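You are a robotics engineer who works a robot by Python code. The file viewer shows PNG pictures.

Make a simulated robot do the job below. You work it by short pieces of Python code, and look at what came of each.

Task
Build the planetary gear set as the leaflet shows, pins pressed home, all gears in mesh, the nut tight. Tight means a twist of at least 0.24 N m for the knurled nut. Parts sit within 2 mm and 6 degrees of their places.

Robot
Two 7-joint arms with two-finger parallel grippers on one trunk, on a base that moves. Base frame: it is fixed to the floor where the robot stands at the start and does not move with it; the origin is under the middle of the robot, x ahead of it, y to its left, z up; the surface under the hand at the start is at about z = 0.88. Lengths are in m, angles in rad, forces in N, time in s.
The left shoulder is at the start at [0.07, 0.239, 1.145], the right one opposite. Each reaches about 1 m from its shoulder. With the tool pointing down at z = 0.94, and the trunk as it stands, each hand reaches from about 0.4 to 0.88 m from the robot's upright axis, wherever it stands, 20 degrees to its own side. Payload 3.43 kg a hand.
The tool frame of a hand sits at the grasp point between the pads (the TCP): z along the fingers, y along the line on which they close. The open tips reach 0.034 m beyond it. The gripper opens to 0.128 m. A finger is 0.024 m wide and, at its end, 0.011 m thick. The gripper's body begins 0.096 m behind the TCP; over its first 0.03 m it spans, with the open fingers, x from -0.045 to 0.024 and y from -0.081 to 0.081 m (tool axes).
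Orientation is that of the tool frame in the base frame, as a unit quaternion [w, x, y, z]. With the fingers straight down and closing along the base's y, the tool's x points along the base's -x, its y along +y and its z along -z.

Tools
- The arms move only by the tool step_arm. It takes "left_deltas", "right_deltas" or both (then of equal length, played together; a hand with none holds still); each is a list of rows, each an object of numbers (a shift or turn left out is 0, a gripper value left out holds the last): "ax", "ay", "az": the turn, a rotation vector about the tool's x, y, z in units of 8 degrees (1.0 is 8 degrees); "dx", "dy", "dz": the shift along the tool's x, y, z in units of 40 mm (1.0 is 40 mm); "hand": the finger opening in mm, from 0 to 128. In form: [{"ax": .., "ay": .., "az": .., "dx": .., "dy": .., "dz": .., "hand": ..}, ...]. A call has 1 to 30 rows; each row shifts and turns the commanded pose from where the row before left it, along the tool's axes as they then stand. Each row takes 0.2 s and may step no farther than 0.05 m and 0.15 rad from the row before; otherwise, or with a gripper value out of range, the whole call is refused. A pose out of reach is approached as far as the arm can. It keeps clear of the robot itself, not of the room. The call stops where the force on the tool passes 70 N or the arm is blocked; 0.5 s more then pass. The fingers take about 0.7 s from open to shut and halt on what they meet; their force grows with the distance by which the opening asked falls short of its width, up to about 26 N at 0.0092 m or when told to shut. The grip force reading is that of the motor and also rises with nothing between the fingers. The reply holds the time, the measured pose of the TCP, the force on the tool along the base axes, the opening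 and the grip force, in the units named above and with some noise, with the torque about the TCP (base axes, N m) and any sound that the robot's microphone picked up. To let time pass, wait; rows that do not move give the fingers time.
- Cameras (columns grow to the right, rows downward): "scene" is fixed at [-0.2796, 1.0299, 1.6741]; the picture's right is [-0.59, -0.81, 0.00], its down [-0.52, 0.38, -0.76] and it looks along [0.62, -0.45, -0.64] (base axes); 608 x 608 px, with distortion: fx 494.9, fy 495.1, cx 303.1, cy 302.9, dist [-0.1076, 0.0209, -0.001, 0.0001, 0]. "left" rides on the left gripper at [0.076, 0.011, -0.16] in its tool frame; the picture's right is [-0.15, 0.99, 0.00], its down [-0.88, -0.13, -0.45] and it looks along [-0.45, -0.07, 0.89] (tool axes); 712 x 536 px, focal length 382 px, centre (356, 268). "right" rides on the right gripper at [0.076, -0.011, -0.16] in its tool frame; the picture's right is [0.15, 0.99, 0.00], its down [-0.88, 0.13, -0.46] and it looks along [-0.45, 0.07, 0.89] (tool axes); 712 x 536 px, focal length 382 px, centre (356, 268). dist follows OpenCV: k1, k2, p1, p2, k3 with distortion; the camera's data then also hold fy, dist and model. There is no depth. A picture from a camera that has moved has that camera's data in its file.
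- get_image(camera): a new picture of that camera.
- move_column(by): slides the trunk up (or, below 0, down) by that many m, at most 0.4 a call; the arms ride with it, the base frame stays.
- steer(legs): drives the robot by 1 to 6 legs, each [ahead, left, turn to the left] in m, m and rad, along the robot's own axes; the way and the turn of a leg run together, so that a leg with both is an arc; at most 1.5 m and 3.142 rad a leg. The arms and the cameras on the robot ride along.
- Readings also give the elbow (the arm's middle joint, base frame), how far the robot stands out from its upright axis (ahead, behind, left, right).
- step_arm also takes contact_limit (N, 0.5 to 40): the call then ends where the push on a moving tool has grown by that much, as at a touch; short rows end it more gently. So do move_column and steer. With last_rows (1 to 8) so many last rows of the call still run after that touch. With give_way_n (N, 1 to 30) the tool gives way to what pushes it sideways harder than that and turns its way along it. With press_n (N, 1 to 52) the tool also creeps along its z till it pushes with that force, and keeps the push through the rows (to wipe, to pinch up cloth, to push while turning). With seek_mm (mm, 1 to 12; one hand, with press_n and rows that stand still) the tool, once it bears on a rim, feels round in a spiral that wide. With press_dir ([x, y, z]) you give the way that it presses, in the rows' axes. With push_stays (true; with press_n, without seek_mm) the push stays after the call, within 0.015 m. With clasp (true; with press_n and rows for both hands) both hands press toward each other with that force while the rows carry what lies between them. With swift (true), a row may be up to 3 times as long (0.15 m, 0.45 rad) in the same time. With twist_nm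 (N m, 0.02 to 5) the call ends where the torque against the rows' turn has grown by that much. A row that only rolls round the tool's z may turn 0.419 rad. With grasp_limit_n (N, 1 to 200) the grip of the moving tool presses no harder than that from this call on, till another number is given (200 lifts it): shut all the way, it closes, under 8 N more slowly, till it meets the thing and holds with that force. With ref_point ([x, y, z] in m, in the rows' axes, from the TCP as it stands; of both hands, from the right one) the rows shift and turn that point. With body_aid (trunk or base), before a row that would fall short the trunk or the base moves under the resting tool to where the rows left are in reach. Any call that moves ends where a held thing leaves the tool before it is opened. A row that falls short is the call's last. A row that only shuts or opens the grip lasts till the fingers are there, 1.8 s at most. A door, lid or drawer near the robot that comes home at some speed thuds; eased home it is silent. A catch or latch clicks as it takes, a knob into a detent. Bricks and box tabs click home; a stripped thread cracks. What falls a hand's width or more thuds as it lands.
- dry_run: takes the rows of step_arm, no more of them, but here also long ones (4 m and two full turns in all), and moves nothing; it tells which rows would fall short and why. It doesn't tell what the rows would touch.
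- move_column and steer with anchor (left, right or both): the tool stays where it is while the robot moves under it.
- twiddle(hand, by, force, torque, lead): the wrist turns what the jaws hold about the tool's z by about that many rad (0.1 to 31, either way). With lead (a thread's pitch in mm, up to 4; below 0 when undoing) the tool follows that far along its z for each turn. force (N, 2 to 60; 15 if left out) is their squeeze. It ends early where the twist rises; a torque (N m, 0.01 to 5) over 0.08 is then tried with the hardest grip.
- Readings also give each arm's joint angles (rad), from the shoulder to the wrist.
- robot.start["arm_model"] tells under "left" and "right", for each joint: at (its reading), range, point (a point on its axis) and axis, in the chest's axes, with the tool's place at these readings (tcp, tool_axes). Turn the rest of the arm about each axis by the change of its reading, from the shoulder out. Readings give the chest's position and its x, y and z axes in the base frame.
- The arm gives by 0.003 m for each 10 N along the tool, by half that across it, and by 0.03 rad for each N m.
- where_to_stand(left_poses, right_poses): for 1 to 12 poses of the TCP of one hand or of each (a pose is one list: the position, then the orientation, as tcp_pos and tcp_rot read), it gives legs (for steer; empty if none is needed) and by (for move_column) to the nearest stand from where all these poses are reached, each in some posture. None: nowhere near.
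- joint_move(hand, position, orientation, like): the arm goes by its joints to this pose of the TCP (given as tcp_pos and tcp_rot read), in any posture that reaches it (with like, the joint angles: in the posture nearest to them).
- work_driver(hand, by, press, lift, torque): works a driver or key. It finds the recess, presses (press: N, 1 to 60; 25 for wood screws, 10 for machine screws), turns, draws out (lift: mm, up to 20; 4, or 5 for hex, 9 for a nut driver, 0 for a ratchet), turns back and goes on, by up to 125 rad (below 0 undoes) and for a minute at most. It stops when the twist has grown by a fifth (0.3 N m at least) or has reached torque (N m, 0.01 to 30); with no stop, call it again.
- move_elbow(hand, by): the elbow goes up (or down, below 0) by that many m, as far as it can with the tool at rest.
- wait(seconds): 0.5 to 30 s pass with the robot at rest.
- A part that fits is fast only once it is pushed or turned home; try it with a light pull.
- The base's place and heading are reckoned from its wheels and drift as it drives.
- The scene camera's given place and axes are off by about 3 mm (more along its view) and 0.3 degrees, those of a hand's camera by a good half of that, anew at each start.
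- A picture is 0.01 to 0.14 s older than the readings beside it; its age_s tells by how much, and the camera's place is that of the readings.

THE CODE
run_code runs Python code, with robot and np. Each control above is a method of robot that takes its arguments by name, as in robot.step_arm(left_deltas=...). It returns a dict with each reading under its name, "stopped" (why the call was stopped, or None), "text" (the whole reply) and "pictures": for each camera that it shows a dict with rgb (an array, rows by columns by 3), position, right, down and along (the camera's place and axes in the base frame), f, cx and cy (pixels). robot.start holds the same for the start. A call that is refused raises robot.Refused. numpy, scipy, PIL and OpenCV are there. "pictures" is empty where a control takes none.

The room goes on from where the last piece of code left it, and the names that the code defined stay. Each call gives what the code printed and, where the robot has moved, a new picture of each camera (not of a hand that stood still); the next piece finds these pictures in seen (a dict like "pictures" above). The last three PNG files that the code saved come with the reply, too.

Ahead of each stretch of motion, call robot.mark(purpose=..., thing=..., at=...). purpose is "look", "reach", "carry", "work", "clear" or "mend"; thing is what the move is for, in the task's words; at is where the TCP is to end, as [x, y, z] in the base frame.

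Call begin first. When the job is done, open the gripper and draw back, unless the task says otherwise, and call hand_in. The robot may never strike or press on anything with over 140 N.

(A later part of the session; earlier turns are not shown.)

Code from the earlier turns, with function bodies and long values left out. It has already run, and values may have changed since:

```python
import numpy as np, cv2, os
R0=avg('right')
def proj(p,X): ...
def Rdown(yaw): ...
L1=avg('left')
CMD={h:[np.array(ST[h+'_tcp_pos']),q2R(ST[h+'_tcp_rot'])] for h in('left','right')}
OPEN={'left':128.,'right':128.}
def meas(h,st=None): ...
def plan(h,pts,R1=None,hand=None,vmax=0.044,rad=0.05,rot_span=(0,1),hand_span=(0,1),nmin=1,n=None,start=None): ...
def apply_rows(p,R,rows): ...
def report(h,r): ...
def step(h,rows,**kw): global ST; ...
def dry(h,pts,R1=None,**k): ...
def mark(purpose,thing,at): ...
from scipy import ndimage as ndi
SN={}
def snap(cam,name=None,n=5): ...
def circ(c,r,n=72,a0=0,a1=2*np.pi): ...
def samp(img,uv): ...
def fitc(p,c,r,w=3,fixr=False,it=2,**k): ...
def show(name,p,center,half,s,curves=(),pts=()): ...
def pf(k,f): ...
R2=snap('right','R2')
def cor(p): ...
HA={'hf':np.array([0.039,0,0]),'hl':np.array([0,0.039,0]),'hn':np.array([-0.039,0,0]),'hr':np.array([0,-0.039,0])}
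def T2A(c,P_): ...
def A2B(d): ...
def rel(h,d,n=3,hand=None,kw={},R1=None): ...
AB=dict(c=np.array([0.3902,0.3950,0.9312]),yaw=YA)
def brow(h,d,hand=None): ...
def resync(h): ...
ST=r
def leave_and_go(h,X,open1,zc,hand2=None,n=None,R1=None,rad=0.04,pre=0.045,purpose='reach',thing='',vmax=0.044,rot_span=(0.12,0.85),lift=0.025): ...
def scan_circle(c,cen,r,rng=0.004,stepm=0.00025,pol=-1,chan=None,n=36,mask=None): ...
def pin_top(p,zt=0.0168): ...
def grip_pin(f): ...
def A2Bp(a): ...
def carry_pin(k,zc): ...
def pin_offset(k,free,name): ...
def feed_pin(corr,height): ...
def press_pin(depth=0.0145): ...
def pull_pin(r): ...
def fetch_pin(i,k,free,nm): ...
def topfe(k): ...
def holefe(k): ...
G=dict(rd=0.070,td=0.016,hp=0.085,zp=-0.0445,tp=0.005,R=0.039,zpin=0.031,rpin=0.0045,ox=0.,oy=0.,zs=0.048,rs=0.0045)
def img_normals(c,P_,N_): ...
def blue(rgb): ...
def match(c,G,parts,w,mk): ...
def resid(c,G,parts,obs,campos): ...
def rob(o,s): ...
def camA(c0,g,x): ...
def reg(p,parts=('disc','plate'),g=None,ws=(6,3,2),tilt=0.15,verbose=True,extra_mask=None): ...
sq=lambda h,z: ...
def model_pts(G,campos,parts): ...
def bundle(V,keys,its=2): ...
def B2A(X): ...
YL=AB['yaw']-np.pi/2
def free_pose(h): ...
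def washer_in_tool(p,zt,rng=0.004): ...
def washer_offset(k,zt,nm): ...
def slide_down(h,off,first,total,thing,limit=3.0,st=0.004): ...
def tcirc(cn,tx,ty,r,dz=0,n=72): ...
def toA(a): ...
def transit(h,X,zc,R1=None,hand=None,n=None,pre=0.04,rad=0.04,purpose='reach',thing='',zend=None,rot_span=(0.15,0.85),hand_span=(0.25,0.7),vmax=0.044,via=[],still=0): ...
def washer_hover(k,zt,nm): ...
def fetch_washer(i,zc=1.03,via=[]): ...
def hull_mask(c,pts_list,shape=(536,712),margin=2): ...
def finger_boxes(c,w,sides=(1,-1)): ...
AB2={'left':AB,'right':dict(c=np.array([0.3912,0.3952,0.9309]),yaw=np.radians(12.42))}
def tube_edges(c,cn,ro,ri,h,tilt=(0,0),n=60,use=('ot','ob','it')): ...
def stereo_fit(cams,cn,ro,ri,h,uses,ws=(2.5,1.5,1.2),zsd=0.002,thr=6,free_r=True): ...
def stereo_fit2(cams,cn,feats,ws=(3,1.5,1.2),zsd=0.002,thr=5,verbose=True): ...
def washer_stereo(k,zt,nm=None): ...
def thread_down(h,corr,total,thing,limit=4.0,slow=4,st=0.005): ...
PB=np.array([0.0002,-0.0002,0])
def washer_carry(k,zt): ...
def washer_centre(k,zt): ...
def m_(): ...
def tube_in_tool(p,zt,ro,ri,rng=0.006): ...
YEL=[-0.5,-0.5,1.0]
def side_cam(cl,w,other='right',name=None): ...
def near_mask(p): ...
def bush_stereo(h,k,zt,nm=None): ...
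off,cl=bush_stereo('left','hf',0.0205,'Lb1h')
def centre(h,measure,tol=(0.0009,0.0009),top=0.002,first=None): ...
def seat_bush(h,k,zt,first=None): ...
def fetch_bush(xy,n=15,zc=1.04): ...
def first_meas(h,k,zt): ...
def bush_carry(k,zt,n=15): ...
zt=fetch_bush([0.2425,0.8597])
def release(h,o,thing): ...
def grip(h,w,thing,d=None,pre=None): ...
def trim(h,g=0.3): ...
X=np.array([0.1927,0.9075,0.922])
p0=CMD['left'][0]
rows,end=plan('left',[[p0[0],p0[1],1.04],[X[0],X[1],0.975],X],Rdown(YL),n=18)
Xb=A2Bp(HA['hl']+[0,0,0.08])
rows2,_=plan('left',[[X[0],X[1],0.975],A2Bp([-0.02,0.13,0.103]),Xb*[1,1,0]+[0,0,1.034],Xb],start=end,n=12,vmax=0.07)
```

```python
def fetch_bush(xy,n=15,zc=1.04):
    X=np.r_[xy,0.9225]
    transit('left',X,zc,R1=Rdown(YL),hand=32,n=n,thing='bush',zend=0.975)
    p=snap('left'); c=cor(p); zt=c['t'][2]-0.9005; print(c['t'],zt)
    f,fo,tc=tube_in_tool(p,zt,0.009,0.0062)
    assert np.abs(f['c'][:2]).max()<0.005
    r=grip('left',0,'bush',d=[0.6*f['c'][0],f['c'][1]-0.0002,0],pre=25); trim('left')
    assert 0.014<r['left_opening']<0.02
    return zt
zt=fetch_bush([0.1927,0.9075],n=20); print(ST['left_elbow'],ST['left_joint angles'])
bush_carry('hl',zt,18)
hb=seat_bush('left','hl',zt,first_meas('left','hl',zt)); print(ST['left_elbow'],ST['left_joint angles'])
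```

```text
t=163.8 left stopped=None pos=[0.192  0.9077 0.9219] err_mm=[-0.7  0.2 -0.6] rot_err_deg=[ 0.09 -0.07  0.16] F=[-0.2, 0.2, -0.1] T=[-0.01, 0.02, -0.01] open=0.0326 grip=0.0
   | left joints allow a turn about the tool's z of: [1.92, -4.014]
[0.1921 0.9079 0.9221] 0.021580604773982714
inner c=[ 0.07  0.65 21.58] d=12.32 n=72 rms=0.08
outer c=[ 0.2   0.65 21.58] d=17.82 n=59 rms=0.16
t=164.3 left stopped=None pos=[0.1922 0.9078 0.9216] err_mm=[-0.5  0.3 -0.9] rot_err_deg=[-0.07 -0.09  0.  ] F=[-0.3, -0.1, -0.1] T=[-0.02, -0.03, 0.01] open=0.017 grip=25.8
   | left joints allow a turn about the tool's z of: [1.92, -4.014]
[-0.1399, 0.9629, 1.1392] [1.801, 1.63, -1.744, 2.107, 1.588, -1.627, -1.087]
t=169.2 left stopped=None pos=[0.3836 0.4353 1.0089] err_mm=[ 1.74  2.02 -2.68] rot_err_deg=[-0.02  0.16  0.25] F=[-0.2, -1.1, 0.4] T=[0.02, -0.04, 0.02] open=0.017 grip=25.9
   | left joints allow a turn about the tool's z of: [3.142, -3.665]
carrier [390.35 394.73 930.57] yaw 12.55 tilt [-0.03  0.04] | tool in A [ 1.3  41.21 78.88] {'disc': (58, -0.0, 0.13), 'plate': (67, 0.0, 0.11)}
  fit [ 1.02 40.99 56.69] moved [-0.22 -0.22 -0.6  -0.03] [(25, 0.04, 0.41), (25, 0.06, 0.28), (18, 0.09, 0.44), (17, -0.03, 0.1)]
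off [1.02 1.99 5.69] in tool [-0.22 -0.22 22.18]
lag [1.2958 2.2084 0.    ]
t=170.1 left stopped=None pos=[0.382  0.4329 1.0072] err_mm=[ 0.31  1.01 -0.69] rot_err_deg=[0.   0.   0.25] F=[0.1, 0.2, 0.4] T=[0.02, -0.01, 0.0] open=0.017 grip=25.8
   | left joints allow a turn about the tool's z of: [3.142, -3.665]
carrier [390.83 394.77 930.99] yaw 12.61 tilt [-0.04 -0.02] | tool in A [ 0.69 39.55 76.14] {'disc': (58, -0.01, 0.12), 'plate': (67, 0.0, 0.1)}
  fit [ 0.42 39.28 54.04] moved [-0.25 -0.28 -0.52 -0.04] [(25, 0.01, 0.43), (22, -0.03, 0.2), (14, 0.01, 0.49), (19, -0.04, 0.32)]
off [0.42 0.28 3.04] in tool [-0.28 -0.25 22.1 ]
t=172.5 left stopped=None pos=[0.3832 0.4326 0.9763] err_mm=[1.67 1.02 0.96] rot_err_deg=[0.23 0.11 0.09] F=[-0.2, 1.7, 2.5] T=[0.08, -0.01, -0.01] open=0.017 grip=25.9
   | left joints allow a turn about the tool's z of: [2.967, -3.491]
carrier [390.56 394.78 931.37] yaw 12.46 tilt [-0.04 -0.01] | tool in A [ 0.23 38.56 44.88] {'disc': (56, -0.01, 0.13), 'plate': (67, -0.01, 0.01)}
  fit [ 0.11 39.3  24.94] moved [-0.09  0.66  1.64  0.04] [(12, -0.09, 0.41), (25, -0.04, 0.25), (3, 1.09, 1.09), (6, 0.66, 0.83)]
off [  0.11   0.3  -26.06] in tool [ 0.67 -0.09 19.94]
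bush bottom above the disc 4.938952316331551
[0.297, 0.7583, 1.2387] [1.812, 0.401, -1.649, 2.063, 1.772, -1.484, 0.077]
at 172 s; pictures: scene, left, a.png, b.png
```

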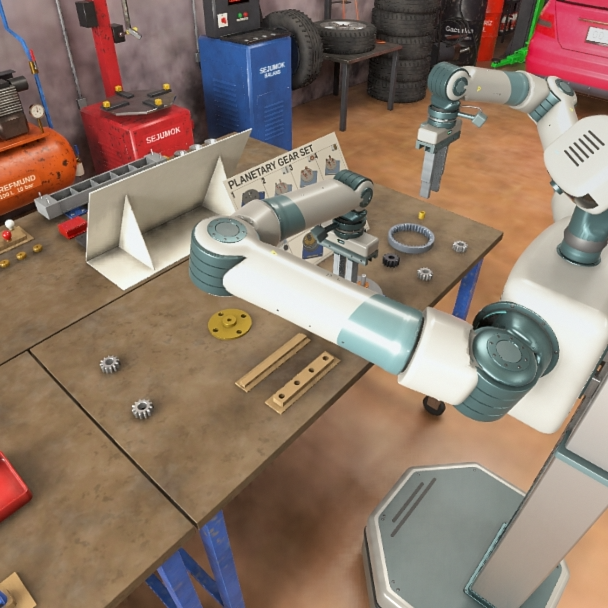

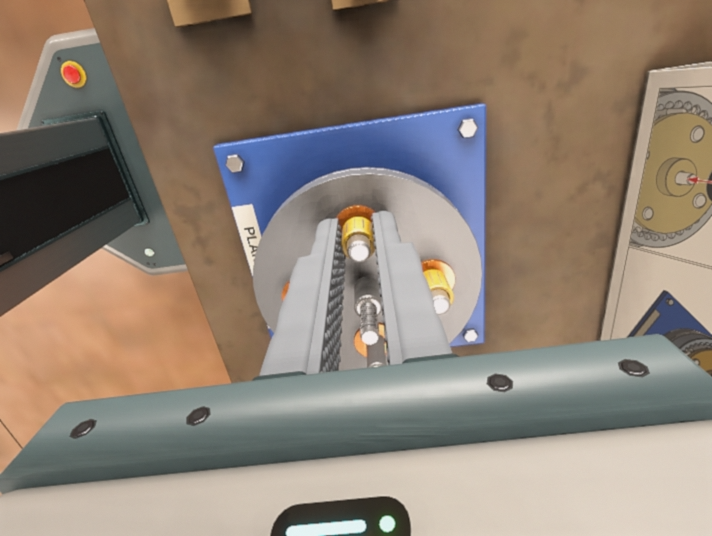

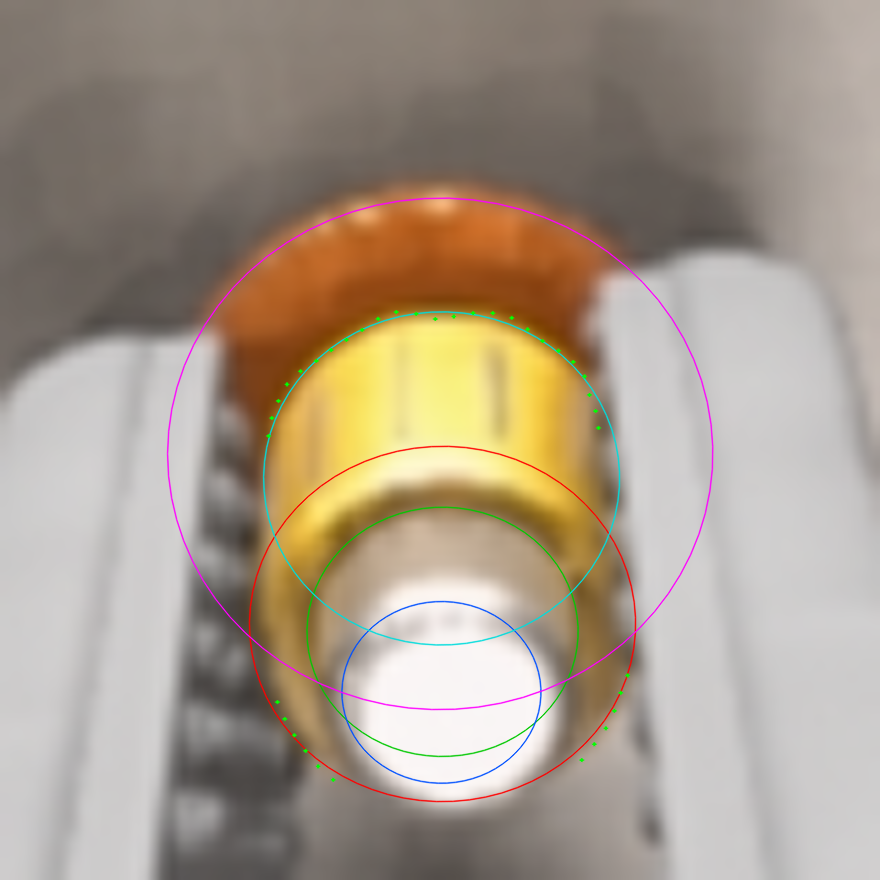

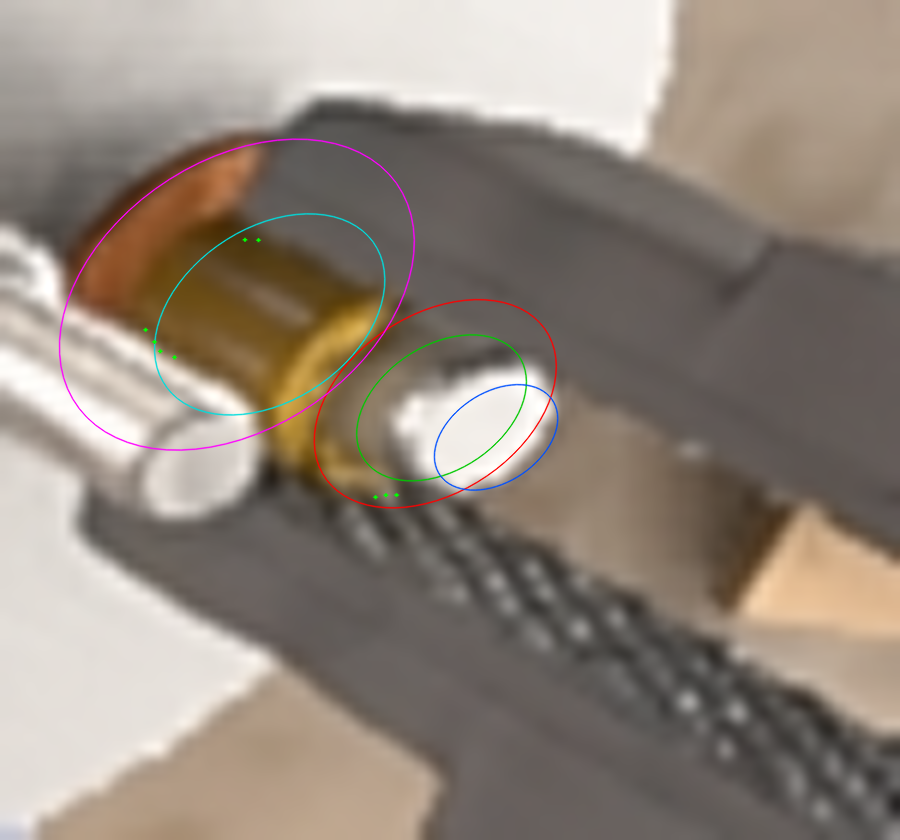

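```python
release('left',26,'bush')
Rn=snap('right','Rn'); Rn['open']=0.036; cRn=cor(Rn)
def phase(c,cn,N,rs,mask=None,chan=(1/3,1/3,1/3)):
    a=np.linspace(0,2*np.pi,N*24,endpoint=False); z=0; tot=0
    for r_ in rs:
        uv=proj(c,circ(cn,r_,len(a))); g=samp(c['rgb'],uv)@np.array(chan)
        g=g-ndi.uniform_filter1d(g,24,mode='wrap'); wt=np.ones(len(a)) if mask is None else ndi.minimum_filter1d(mask(uv).astype(float),25,mode='wrap')
        z=z+(g*wt*np.exp(1j*N*a)).sum(); tot+=wt.sum()
    return np.degrees(np.angle(z)/N), abs(z)/max(tot,1)
for nm,c in(('R2',cor(R2)),('Rn',cRn),('R0',cor(R0))):
    print(nm)
    for k,(xy,z,ri) in {'bush':((0.6,-0.067),0.9005,0.0062),'pA':((0.379,0.152),0.899,0.0093),'pB':((0.410,-0.028),0.899,0.0093),'sun':((0.477,0.184),0.899,0.008)}.items():
        cc=scan_circle(c,[xy[0],xy[1],z],ri,rng=0.006,stepm=0.001,pol=1); f=fitc(c,cc,ri,w=2,pol=1); pf(k,f)
        if k!='bush': print('    ',[(N,np.round(phase(c,f['c'],N,[N*1.5e-3,N*1.5e-3+0.001]),1)) for N in (11,12,13,14,15)])
c=cor(L1)
for k,(xy,z,ri) in {'pD':((0.393,0.933),0.899,0.0093),'pC':((0.546,0.944),0.899,0.0093)}.items():
    cc=scan_circle(c,[xy[0],xy[1],z],ri,rng=0.008,stepm=0.001,pol=1); f=fitc(c,cc,ri,w=2,pol=1); pf(k,f); print([(N,np.round(phase(c,f['c'],N,[N*1.5e-3,N*1.5e-3+0.001]),1)) for N in (11,12,13)])
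p=snap('left'); p['open']=0.026; c=reg(p); show('a.png',c,(358,240),(40,40),11,[circ(HA['hl']+[0,0,0.031],0.0045),circ(HA['hl']+[0,0,0.022],0.009)])
show('b.png',cRn,(300,150),(140,130),4)
```

```text
t=173.0 left stopped=None pos=[0.3829 0.4313 0.9756] err_mm=[ 1.37 -0.28  0.26] rot_err_deg=[0.39 0.12 0.09] F=[-0.6, 0.1, -1.0] T=[0.01, -0.02, 0.04] open=0.0258 grip=0.0
   | left joints allow a turn about the tool's z of: [2.967, -3.491]
R2
bush c=[593.67 -70.14 900.5 ] d=11.77 n=68 rms=0.16
pA c=[376.07 150.97 899.  ] d=18.42 n=72 rms=0.13
     [(11, array([-5.9,  4.3])), (12, array([ 1.7, 28.4])), (13, array([-7. ,  3.8])), (14, array([11.8,  0.8])), (15, array([-4.8,  0.1]))]
pB c=[407.   -29.54 899.  ] d=18.50 n=69 rms=0.16
     [(11, array([-6.6,  4. ])), (12, array([-13.4,  18.4])), (13, array([-4. ,  8.2])), (14, array([4.2, 7.3])), (15, array([11.4,  3.8]))]
sun c=[473.8  182.66 899.  ] d=17.16 n=59 rms=0.22
     [(11, array([-1.3,  1.2])), (12, array([10.7,  3. ])), (13, array([-9.2,  9.3])), (14, array([7.5, 7.5])), (15, array([-2.9,  1.9]))]
Rn
bush c=[594.55 -69.86 900.5 ] d=11.91 n=67 rms=0.18
pA c=[376.69 151.29 899.  ] d=18.57 n=72 rms=0.21
     [(11, array([-8.5,  3.8])), (12, array([ 1.6, 29.6])), (13, array([-6.8,  4.1])), (14, array([12.1,  0.7])), (15, array([5.2, 0.1]))]
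pB c=[407.68 -29.21 899.  ] d=18.41 n=69 rms=0.16
     [(11, array([-7.1,  4.2])), (12, array([-13.4,  17.7])), (13, array([-4.5,  8.6])), (14, array([3.9, 7.1])), (15, array([11.2,  3.6]))]
sun c=[474.45 182.95 899.  ] d=17.08 n=59 rms=0.22
     [(11, array([-4.2,  0.9])), (12, array([11.2,  2.9])), (13, array([-9.1, 11.1])), (14, array([7.5, 7.5])), (15, array([-2.9,  3.1]))]
R0
bush c=[598.83 -66.62 900.5 ] d=11.36 n=72 rms=0.19
pA c=[378.82 152.43 899.  ] d=18.47 n=71 rms=0.18
     [(11, array([-15.5,   3.2])), (12, array([ 2.6, 22.6])), (13, array([-6.2,  5.5])), (14, array([12.6,  2.5])), (15, array([2.5, 1.4]))]
pB c=[411.61 -27.86 899.  ] d=18.19 n=67 rms=0.23
     [(11, array([-3.9,  3.4])), (12, array([-12.4,  22.3])), (13, array([-0.9,  7.1])), (14, array([9.8, 5.6])), (15, array([-3.9,  2.7]))]
sun c=[476.72 185.17 899.  ] d=16.39 n=69 rms=0.20
     [(11, array([9.2, 0.8])), (12, array([11.4,  2.9])), (13, array([-9.6, 13. ])), (14, array([8.5, 9.3])), (15, array([-3.5,  3.2]))]
pD c=[395.04 928.85 899.  ] d=17.22 n=72 rms=0.15
[(11, array([2.6, 2.2])), (12, array([-8. , 21.1])), (13, array([6.6, 5.1]))]
pC c=[548.44 940.21 899.  ] d=16.96 n=72 rms=0.27
[(11, array([-12.2,   1. ])), (12, array([-14.2,  17.3])), (13, array([0.6, 8. ]))]
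carrier [390.7  395.33 931.6 ] yaw 12.54 tilt [-0.    0.01] | tool in A [-0.03 37.39 43.84] {'disc': (51, 0.0, 0.12), 'plate': (64, -0.01, 0.1)}
at 173 s; pictures: scene, left, a.png, b.png
```

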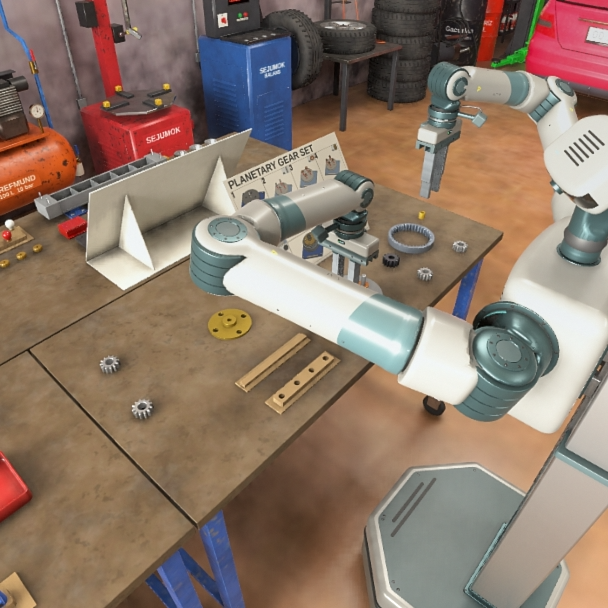

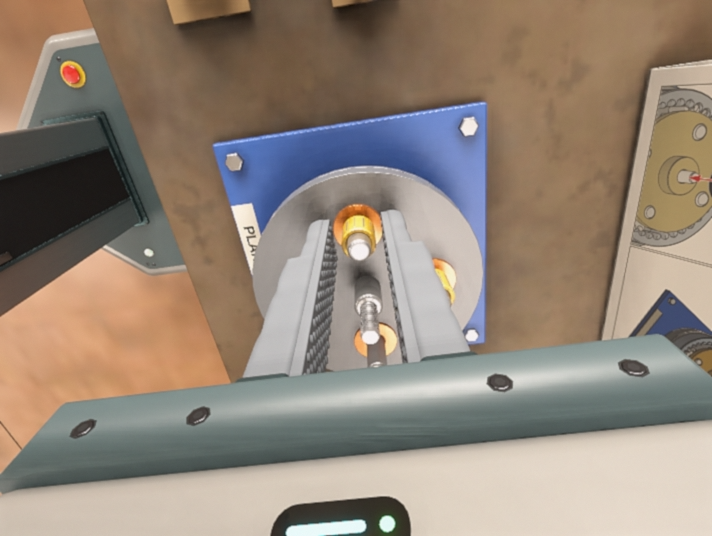

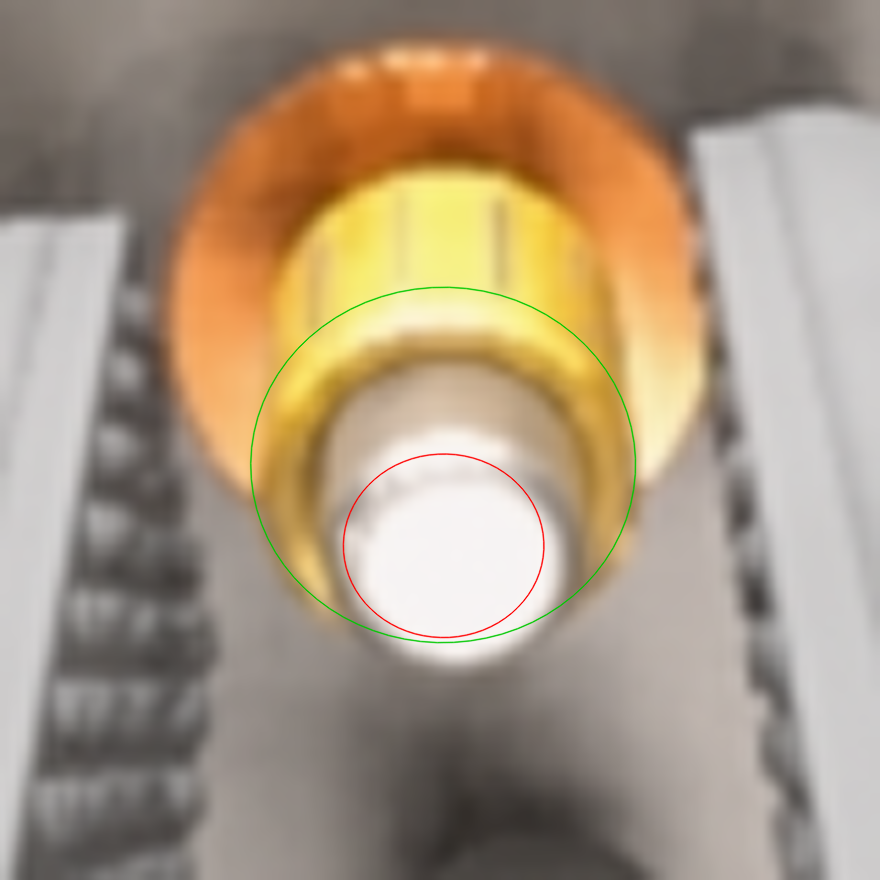

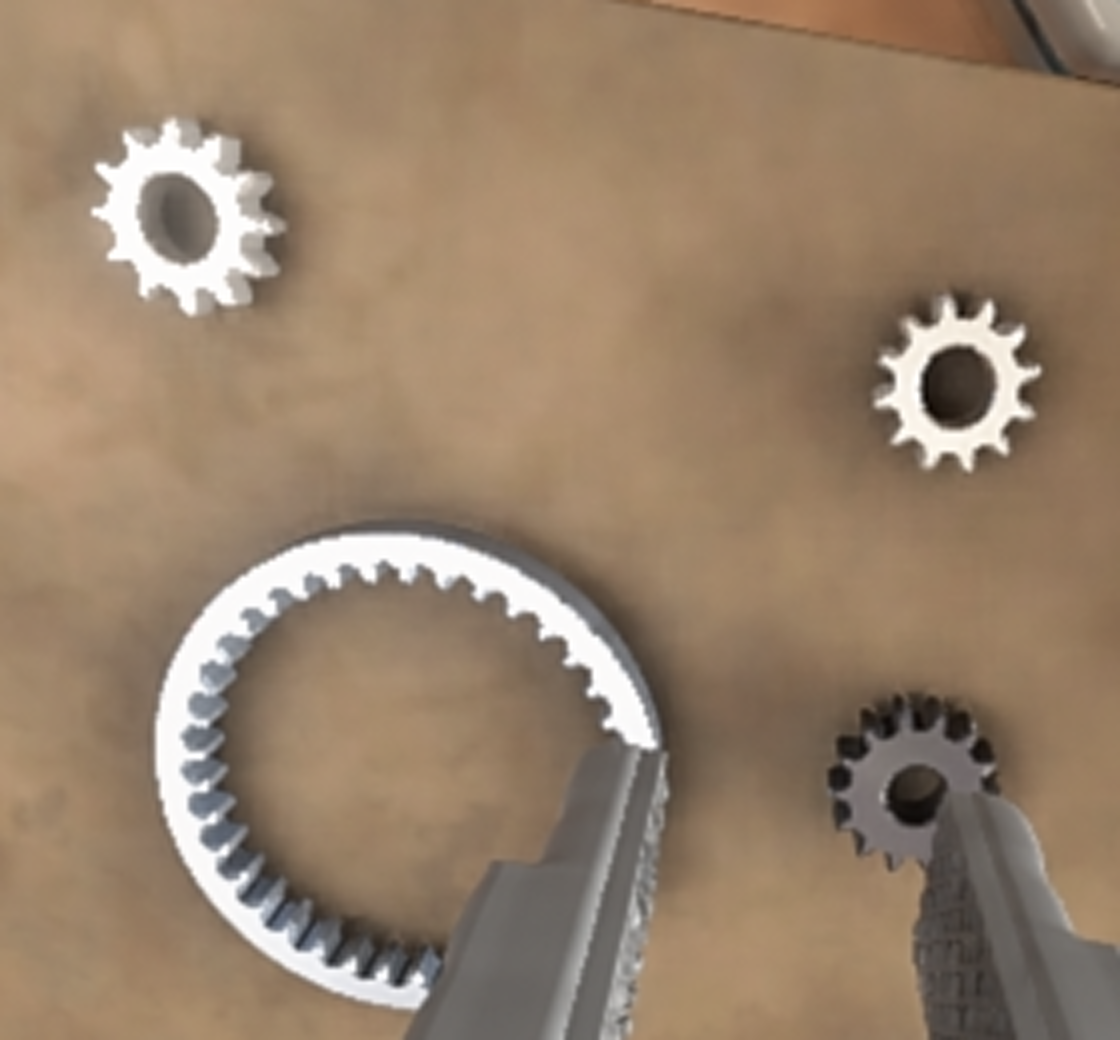

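```python
cr=side_cam(c,0.026)
cv=[circ(HA[k]+[0,0,z],r_) for k in HA for z,r_ in((0.031,0.0045),(0.0225,0.009))]
show('b.png',cr,[0,0.005,0.025],(60,55),9,cv)
cv=[circ(HA['hl']+[0.0006,-0.0011,0.031],0.0045),circ(HA['hl']+[0.0006,0,0.034],0.0045)]
show('a.png',cr,HA['hl']+[0,0,0.03],(22,20),24,cv)
```

```text
at 173 s; pictures: b.png, a.png
```

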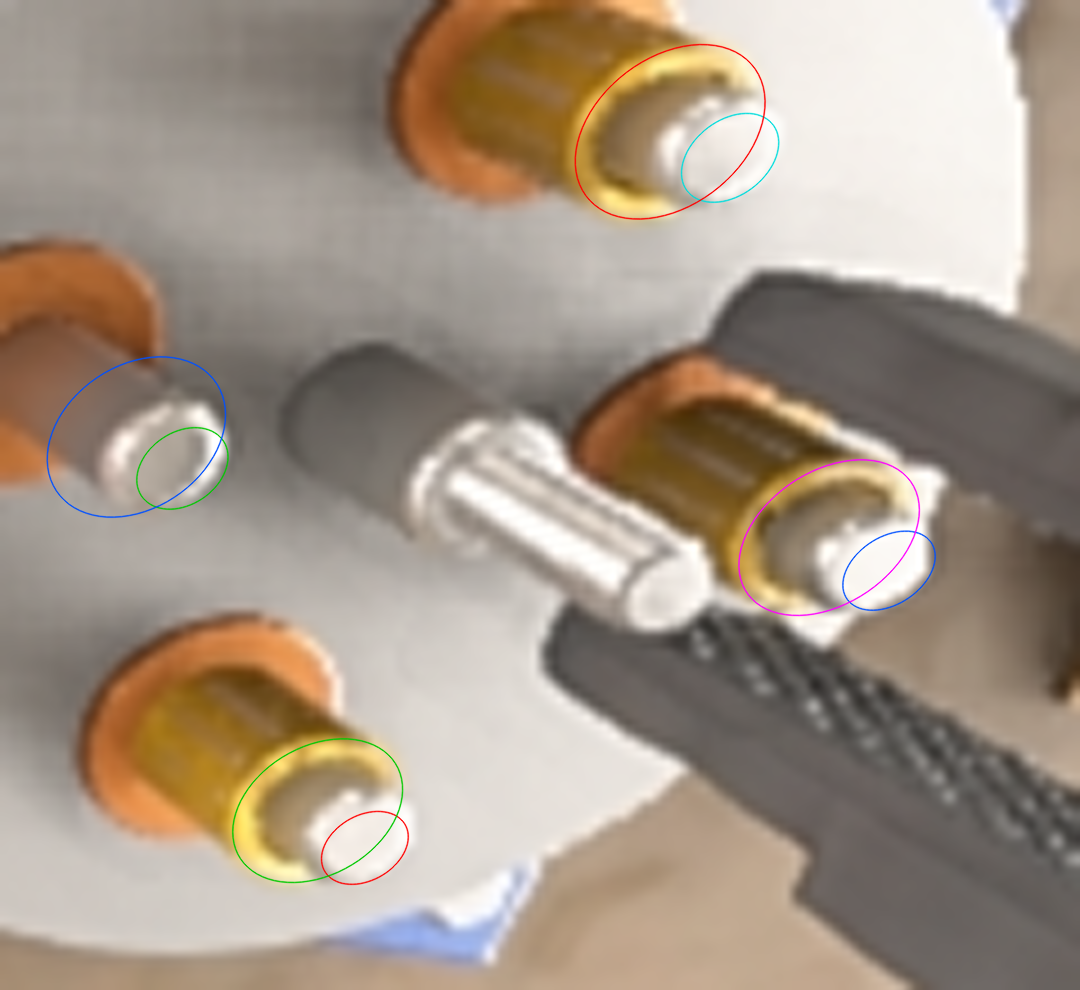

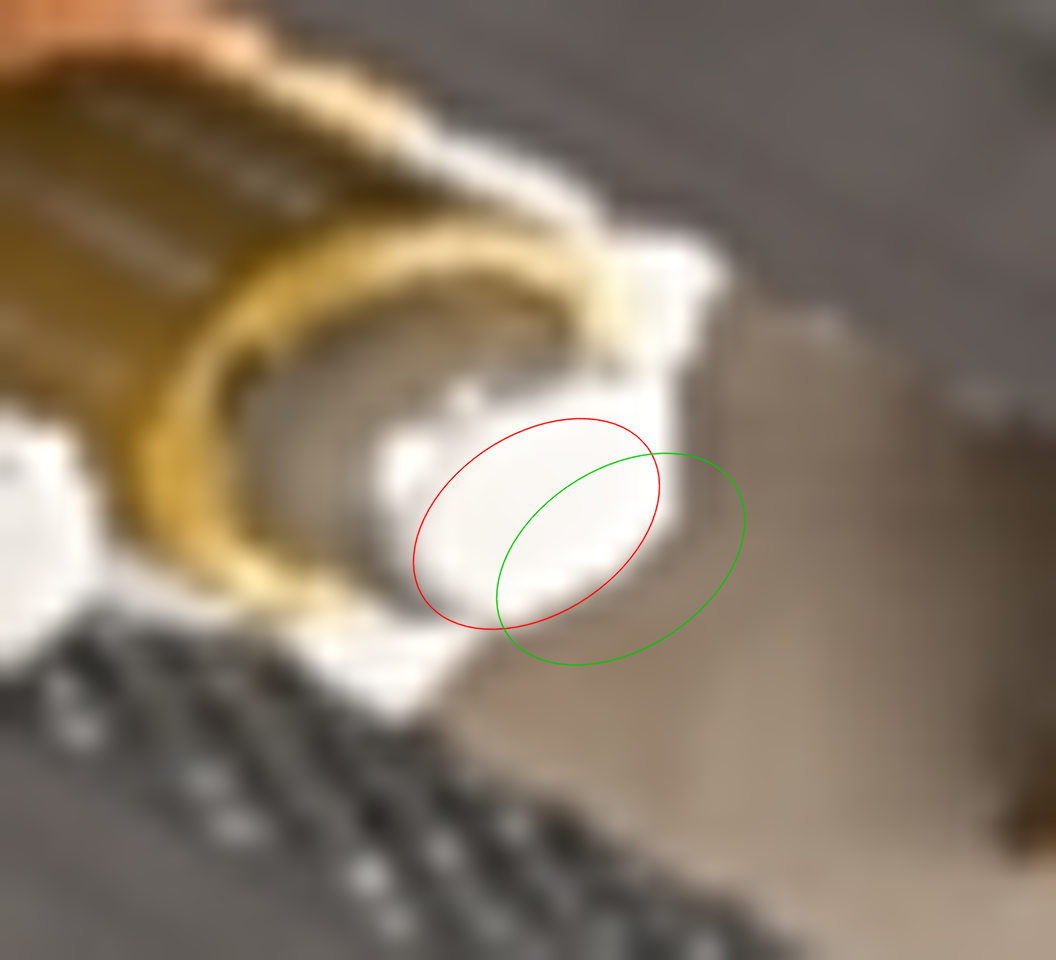

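```python
def step2(rl,rr,**kw):
    global ST
    n=max(len(rl),len(rr)); rl=rl+[dict(dz=0)]*(n-len(rl)); rr=rr+[dict(dz=0)]*(n-len(rr))
    r=robot.step_arm(left_deltas=rl,right_deltas=rr,**kw); ST=r
    for h,rows in(('left',rl),('right',rr)):
        CMD[h]=apply_rows(*CMD[h],rows)
        for x in rows:
            if 'hand' in x: OPEN[h]=x['hand']
        report(h,r)
    return r
YR=AB['yaw']-np.radians(8)
CMD['right'][0]=np.array([0.4286,0.1297,1.1292])
PD=np.array([0.3946,0.9312]); PC=np.array([0.548,0.9426]); p0=CMD['left'][0]
rl,_=plan('left',[[p0[0],p0[1],1.04],[PD[0],PD[1],1.0],[PD[0],PD[1],0.962]],Rdown(YL-np.radians(5.5)),hand=56,n=17,rad=0.035,rot_span=(0.2,0.8),hand_span=(0.25,0.7))
XB=np.array([0.5943,-0.070,0.9225])
rr,_=plan('right',[[XB[0],XB[1],0.985],XB],Rdown(YR),n=14,rad=0.04,rot_span=(0,0.7))
print(robot.dry_run(left_deltas=rl,right_deltas=rr+[dict(dz=0)]*(len(rl)-len(rr)))['text'])
mark('reach','bush',XB)
step2(rl,rr)
p=snap('right','Rb4g'); p['open']=0.036; c=cor(p); zt=c['t'][2]-0.9005; print(c['t'],zt)
f,fo,tc=tube_in_tool(p,zt,0.009,0.0062)
show('a.png',tc,(354,235),(60,50),9,[circ(f['c'],f['r']),circ(fo['c'],fo['r']),circ(f['c']+[0,0,0.0193],0.009)])
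LD=snap('left','LD'); show('b.png',LD,(358,205),(60,60),9)
```

```text
every row is in reach
t=177.5 left stopped=None pos=[0.3931 0.9328 0.9611] err_mm=[-1.5  1.6 -0.9] rot_err_deg=[ 0.11 -0.4   0.13] F=[-0.2, -1.0, -0.1] T=[0.0, -0.03, 0.02] open=0.0558 grip=0.1
   | left joints allow a turn about the tool's z of: [1.571, -4.189]
   | right joints allow a turn about the tool's z of: [5.411, -0.349]
t=177.5 right stopped=None pos=[ 0.5929 -0.0696  0.9232] err_mm=[-1.4  0.4  0.7] rot_err_deg=[ 0.   -0.11 -0.26] F=[0.1, 0.2, 0.4] T=[-0.01, 0.02, -0.02] open=0.0358 grip=0.1
   | left joints allow a turn about the tool's z of: [1.571, -4.189]
   | right joints allow a turn about the tool's z of: [5.411, -0.349]
[ 0.5927 -0.0703  0.9227] 0.02223708221417031
inner c=[-0.8  -0.15 22.24] d=12.59 n=63 rms=0.20
outer c=[-1.16 -0.07 22.24] d=16.63 n=53 rms=0.19
at 178 s; pictures: scene, right, left, a.png, b.png
```

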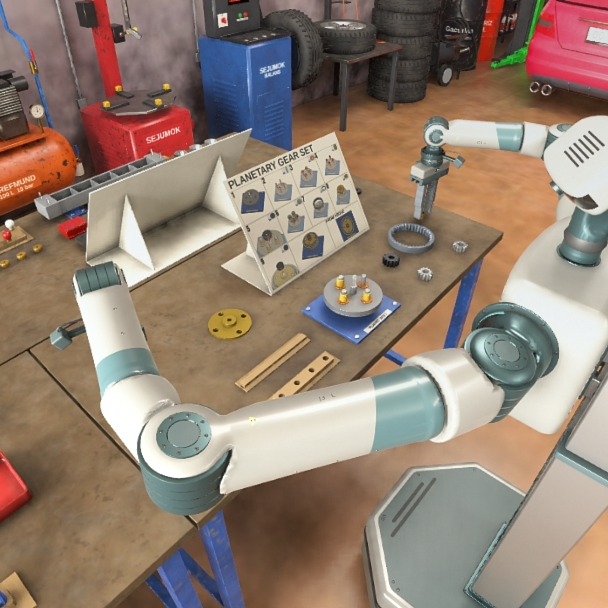

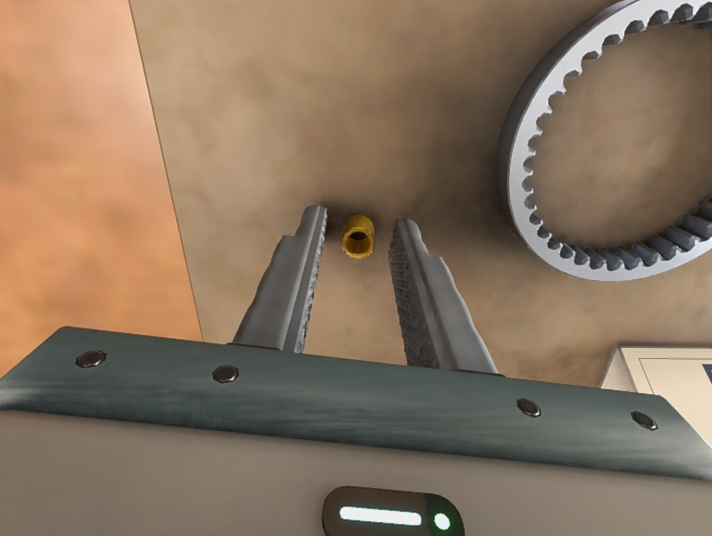

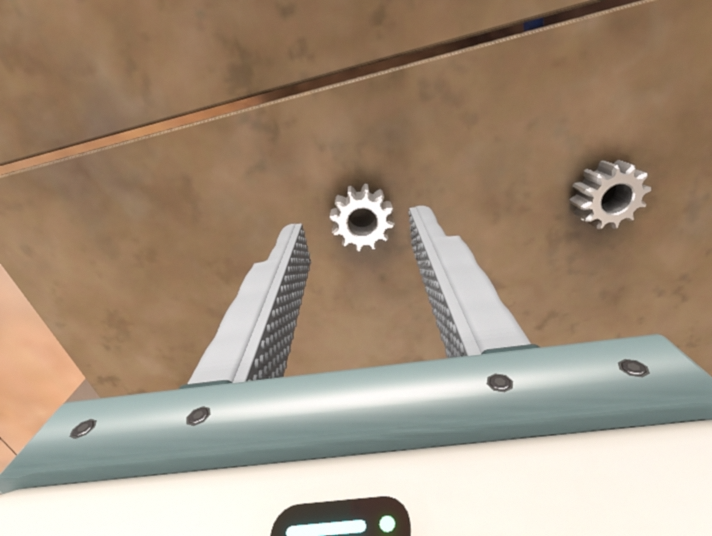

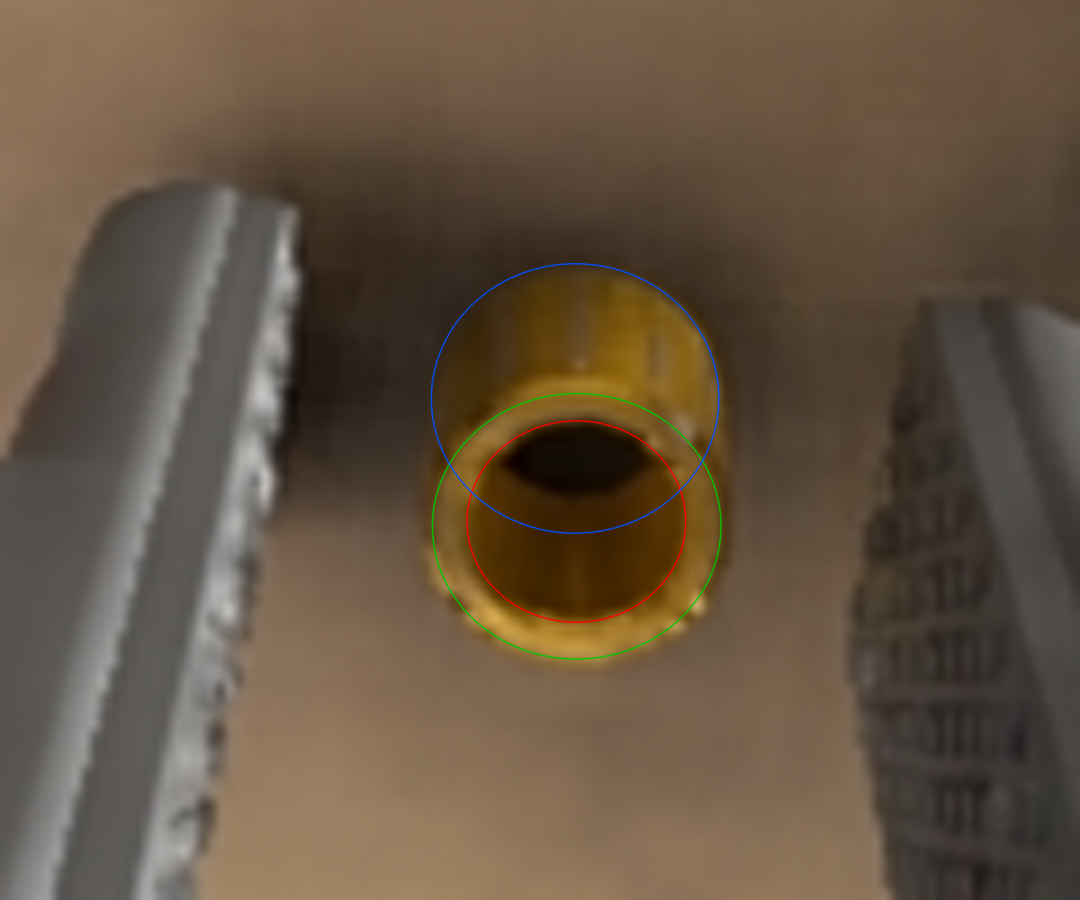

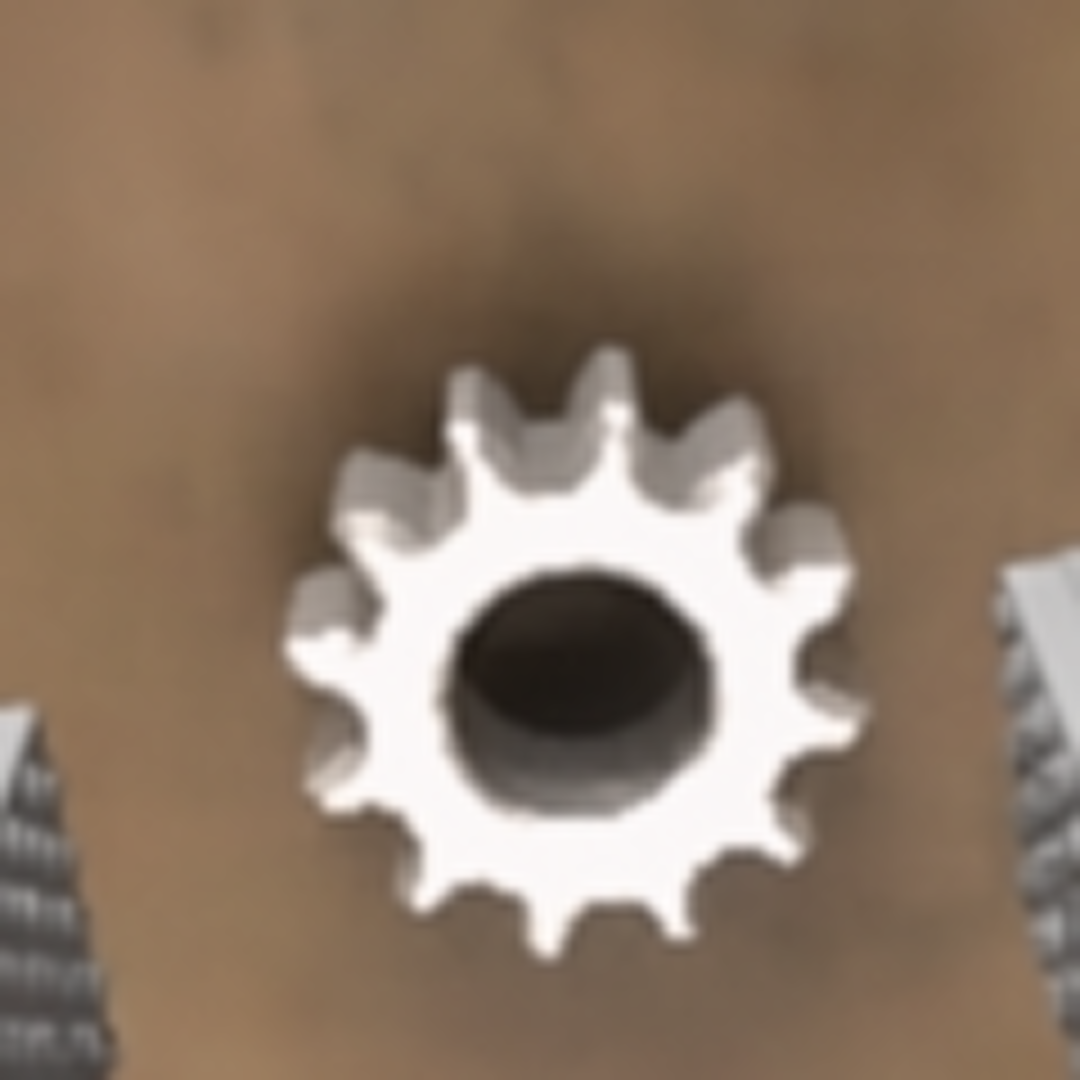

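```python
def pin_top_at(c,k,mask=None):
    cc=scan_circle(c,HA[k]+[0,0,0.031],0.0045,rng=0.002,stepm=0.00025,pol=0,mask=mask); return cc
def bush_single(h,k,zt,nm=None):
    p=snap(h,nm); p['open']=0.017; cl=reg(p,g=AB2[h]); cl['mask']=near_mask(p)
    fe=[(0.009,-0.0007,-1,YEL),(0.009,-0.0193,1,YEL)]
    cn,E=stereo_fit2([cl],T2A(cl,[-0.0007,0,zt])[0],[fe],ws=(4,3,2,2),thr=4,zsd=1e-5)
    cv=[circ(cn-[0,0,0.0007],0.009),circ(cn,0.0063),circ(HA[k]+[0,0,0.031],0.0045),circ(HA[k]+[0,0,0.002],0.014),circ(cn-[0,0,0.0193],0.009),circ(HA[k]+[0,0,0.028],0.006)]
    show('a.png',cl,(354,225),(40,45),11,cv,[E[0]])
    off=cn-HA[k]-[0,0,0.031+0.020]; print('off',np.round(off*1e3,2),'in tool',np.round(cl['R'].T@(cn-cl['t'])*1e3,2)); return off,cl
r=grip('right',0,'bush'); trim('right',0.5); zt=0.0225
assert 0.014<r['right_opening']<0.02
X=A2Bp(HA['hr']+[0.000,0,0.031+0.008+zt+0.020])
transit('right',X,1.0,R1=Rdown(YR),n=16,purpose='carry',thing='bush',zend=1.036,via=[A2Bp([0.02,-0.13,0.105])],rad=0.04,still=1)
off,cl=bush_single('right','hr',zt,'Rb4h')
```

```text
t=178.1 right stopped=None pos=[ 0.5925 -0.0695  0.9233] err_mm=[-1.8  0.5  0.8] rot_err_deg=[ 0.    0.   -0.26] F=[-0.4, 0.5, 0.2] T=[0.01, 0.02, 0.01] open=0.017 grip=25.7
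   | right joints allow a turn about the tool's z of: [5.411, -0.349]
t=182.9 right stopped=None pos=[0.4007 0.3558 1.0143] err_mm=[ 1.96 -1.32  1.8 ] rot_err_deg=[-0.   -0.   -0.26] F=[-0.3, 0.6, 0.4] T=[-0.01, 0.0, -0.03] open=0.017 grip=26.4
   | right joints allow a turn about the tool's z of: [5.061, -1.571]
carrier [391.18 394.22 931.29] yaw 12.31 tilt [ 0.01 -0.07] | tool in A [  1.48 -39.46  82.3 ] {'disc': (67, -0.12, 0.24), 'plate': (59, 0.15, 0.23)}
  fit [  2.85 -40.01  59.8 ] moved [ 0.69 -0.45 -0.   -0.09] [(22, 0.08, 0.16), (20, 0.04, 0.27)]
off [ 2.85 -1.01  8.8 ] in tool [-1.45 -0.35 22.5 ]
at 183 s; pictures: scene, right, a.png
```

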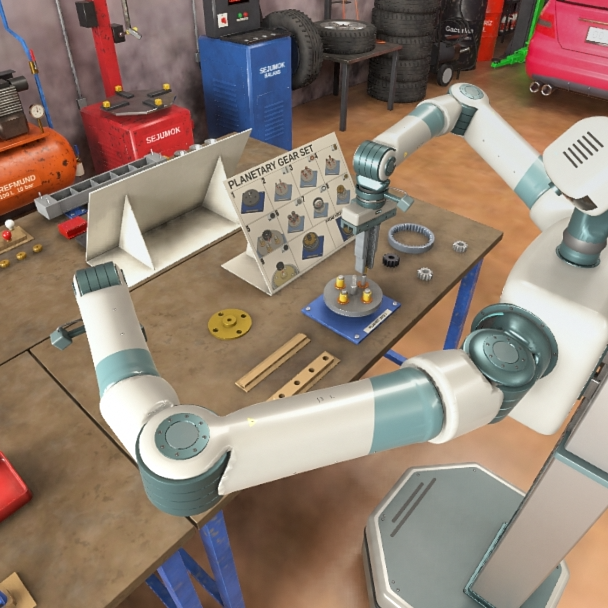

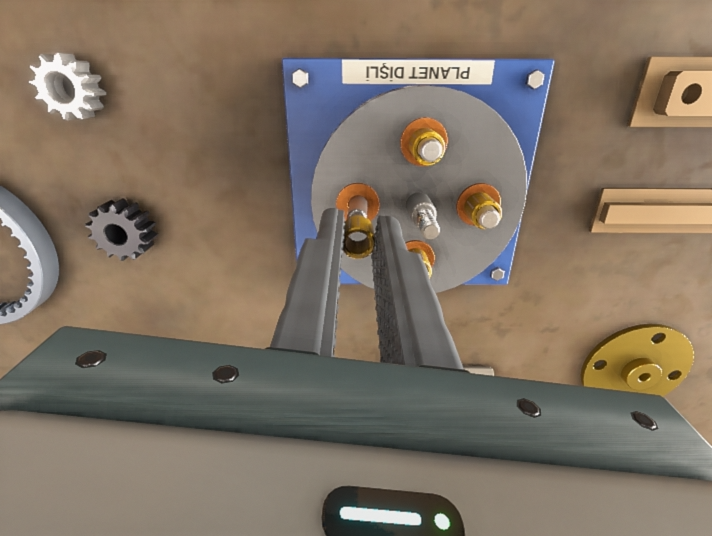

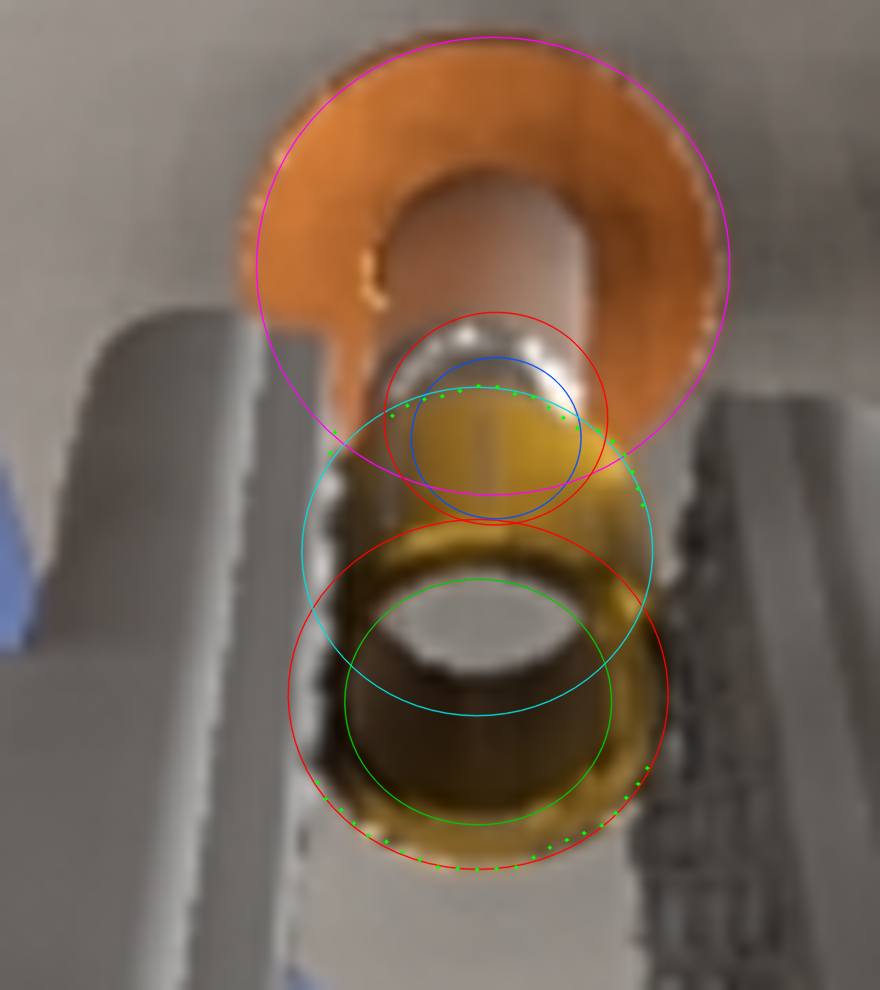

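```python
p=SN['Rb4h']; c=reg(p,g=AB2['right'],tilt=1.0)
show('a.png',c,(420,175),(145,125),4,[circ([0,0,0],0.07),np.array([[G['hp']*a,G['hq']*b,G['zp']] for a,b in((1,1),(-1,1),(-1,-1),(1,-1))])]+[circ(HA[k]+[0,0,z],r_) for k in HA for z,r_ in((0.031,0.0045),(0.0025,0.014))]+[circ([0,0,0.0508],0.004)],[o[1][o[0]] for o in c['obs'].values()])
rr=resid(c,G,c['parts'],c['obs'],c['position']); print({k:np.round(v,1) for k,v in rr.items()})
```

```text
carrier [391.12 394.22 931.25] yaw 12.33 tilt [ 0.03 -0.18] | tool in A [  1.71 -39.47  82.33] {'disc': (67, -0.12, 0.24), 'plate': (60, 0.12, 0.13)}
{'disc': array([-0.1,  0. , -0.1, -0.4,  0. , -0.2,  0. ,  0. ,  0.3, -0.2,  0. , -0.1,  0. , -0.2,  0. , -0.1, -0.4, -0.2, -0.1, -0.4,  0. , -0.1, -0.2,
       -0.1, -0.1, -0.2,  0.1,  0. , -0.1,  0.3,  0.1, -0.2,  0.1,  0.1,  0.2, -0. ,  0.2, -0. , -0. , -0. , -0.3,  0.1,  0.2,  1. ,  0.5, -0. ,
        0.5,  0.5, -0.5, -0. , -0.1, -0.3, -0.3, -0.4, -0.5, -0.3, -0.5, -0.4, -0.4, -0.3, -0.5, -0.1, -0.4, -0.6, -0.1, -0. , -0.3]), 'plate': array([-0.1, -0.2, -0.1,  0.1,  0.1, -0. , -0.3,  0.4,  0.3,  0.4,  0.3,  0.5,  0.5,  0.4,  0.4, -0.1,  0.1,  0.2,  0.4,  0.2, -0.4,  1.2, -0. ,
        0.1,  1. ,  0.2,  0.1, -0.3, -0.2, -0.1, -0.1, -0.1, -0.1, -0.2, -0. , -0. ,  0.1,  0.1,  0.1,  0.1,  0.3,  0.3,  0.1,  0.1,  0.1,  0.3,
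        0.3,  0. ,  0.1,  0.1, -0. ,  0.2, -0.1,  0.4,  0.1,  0.4,  0.1,  0.4,  0.1,  0.4])}
at 183 s; pictures: a.png
```

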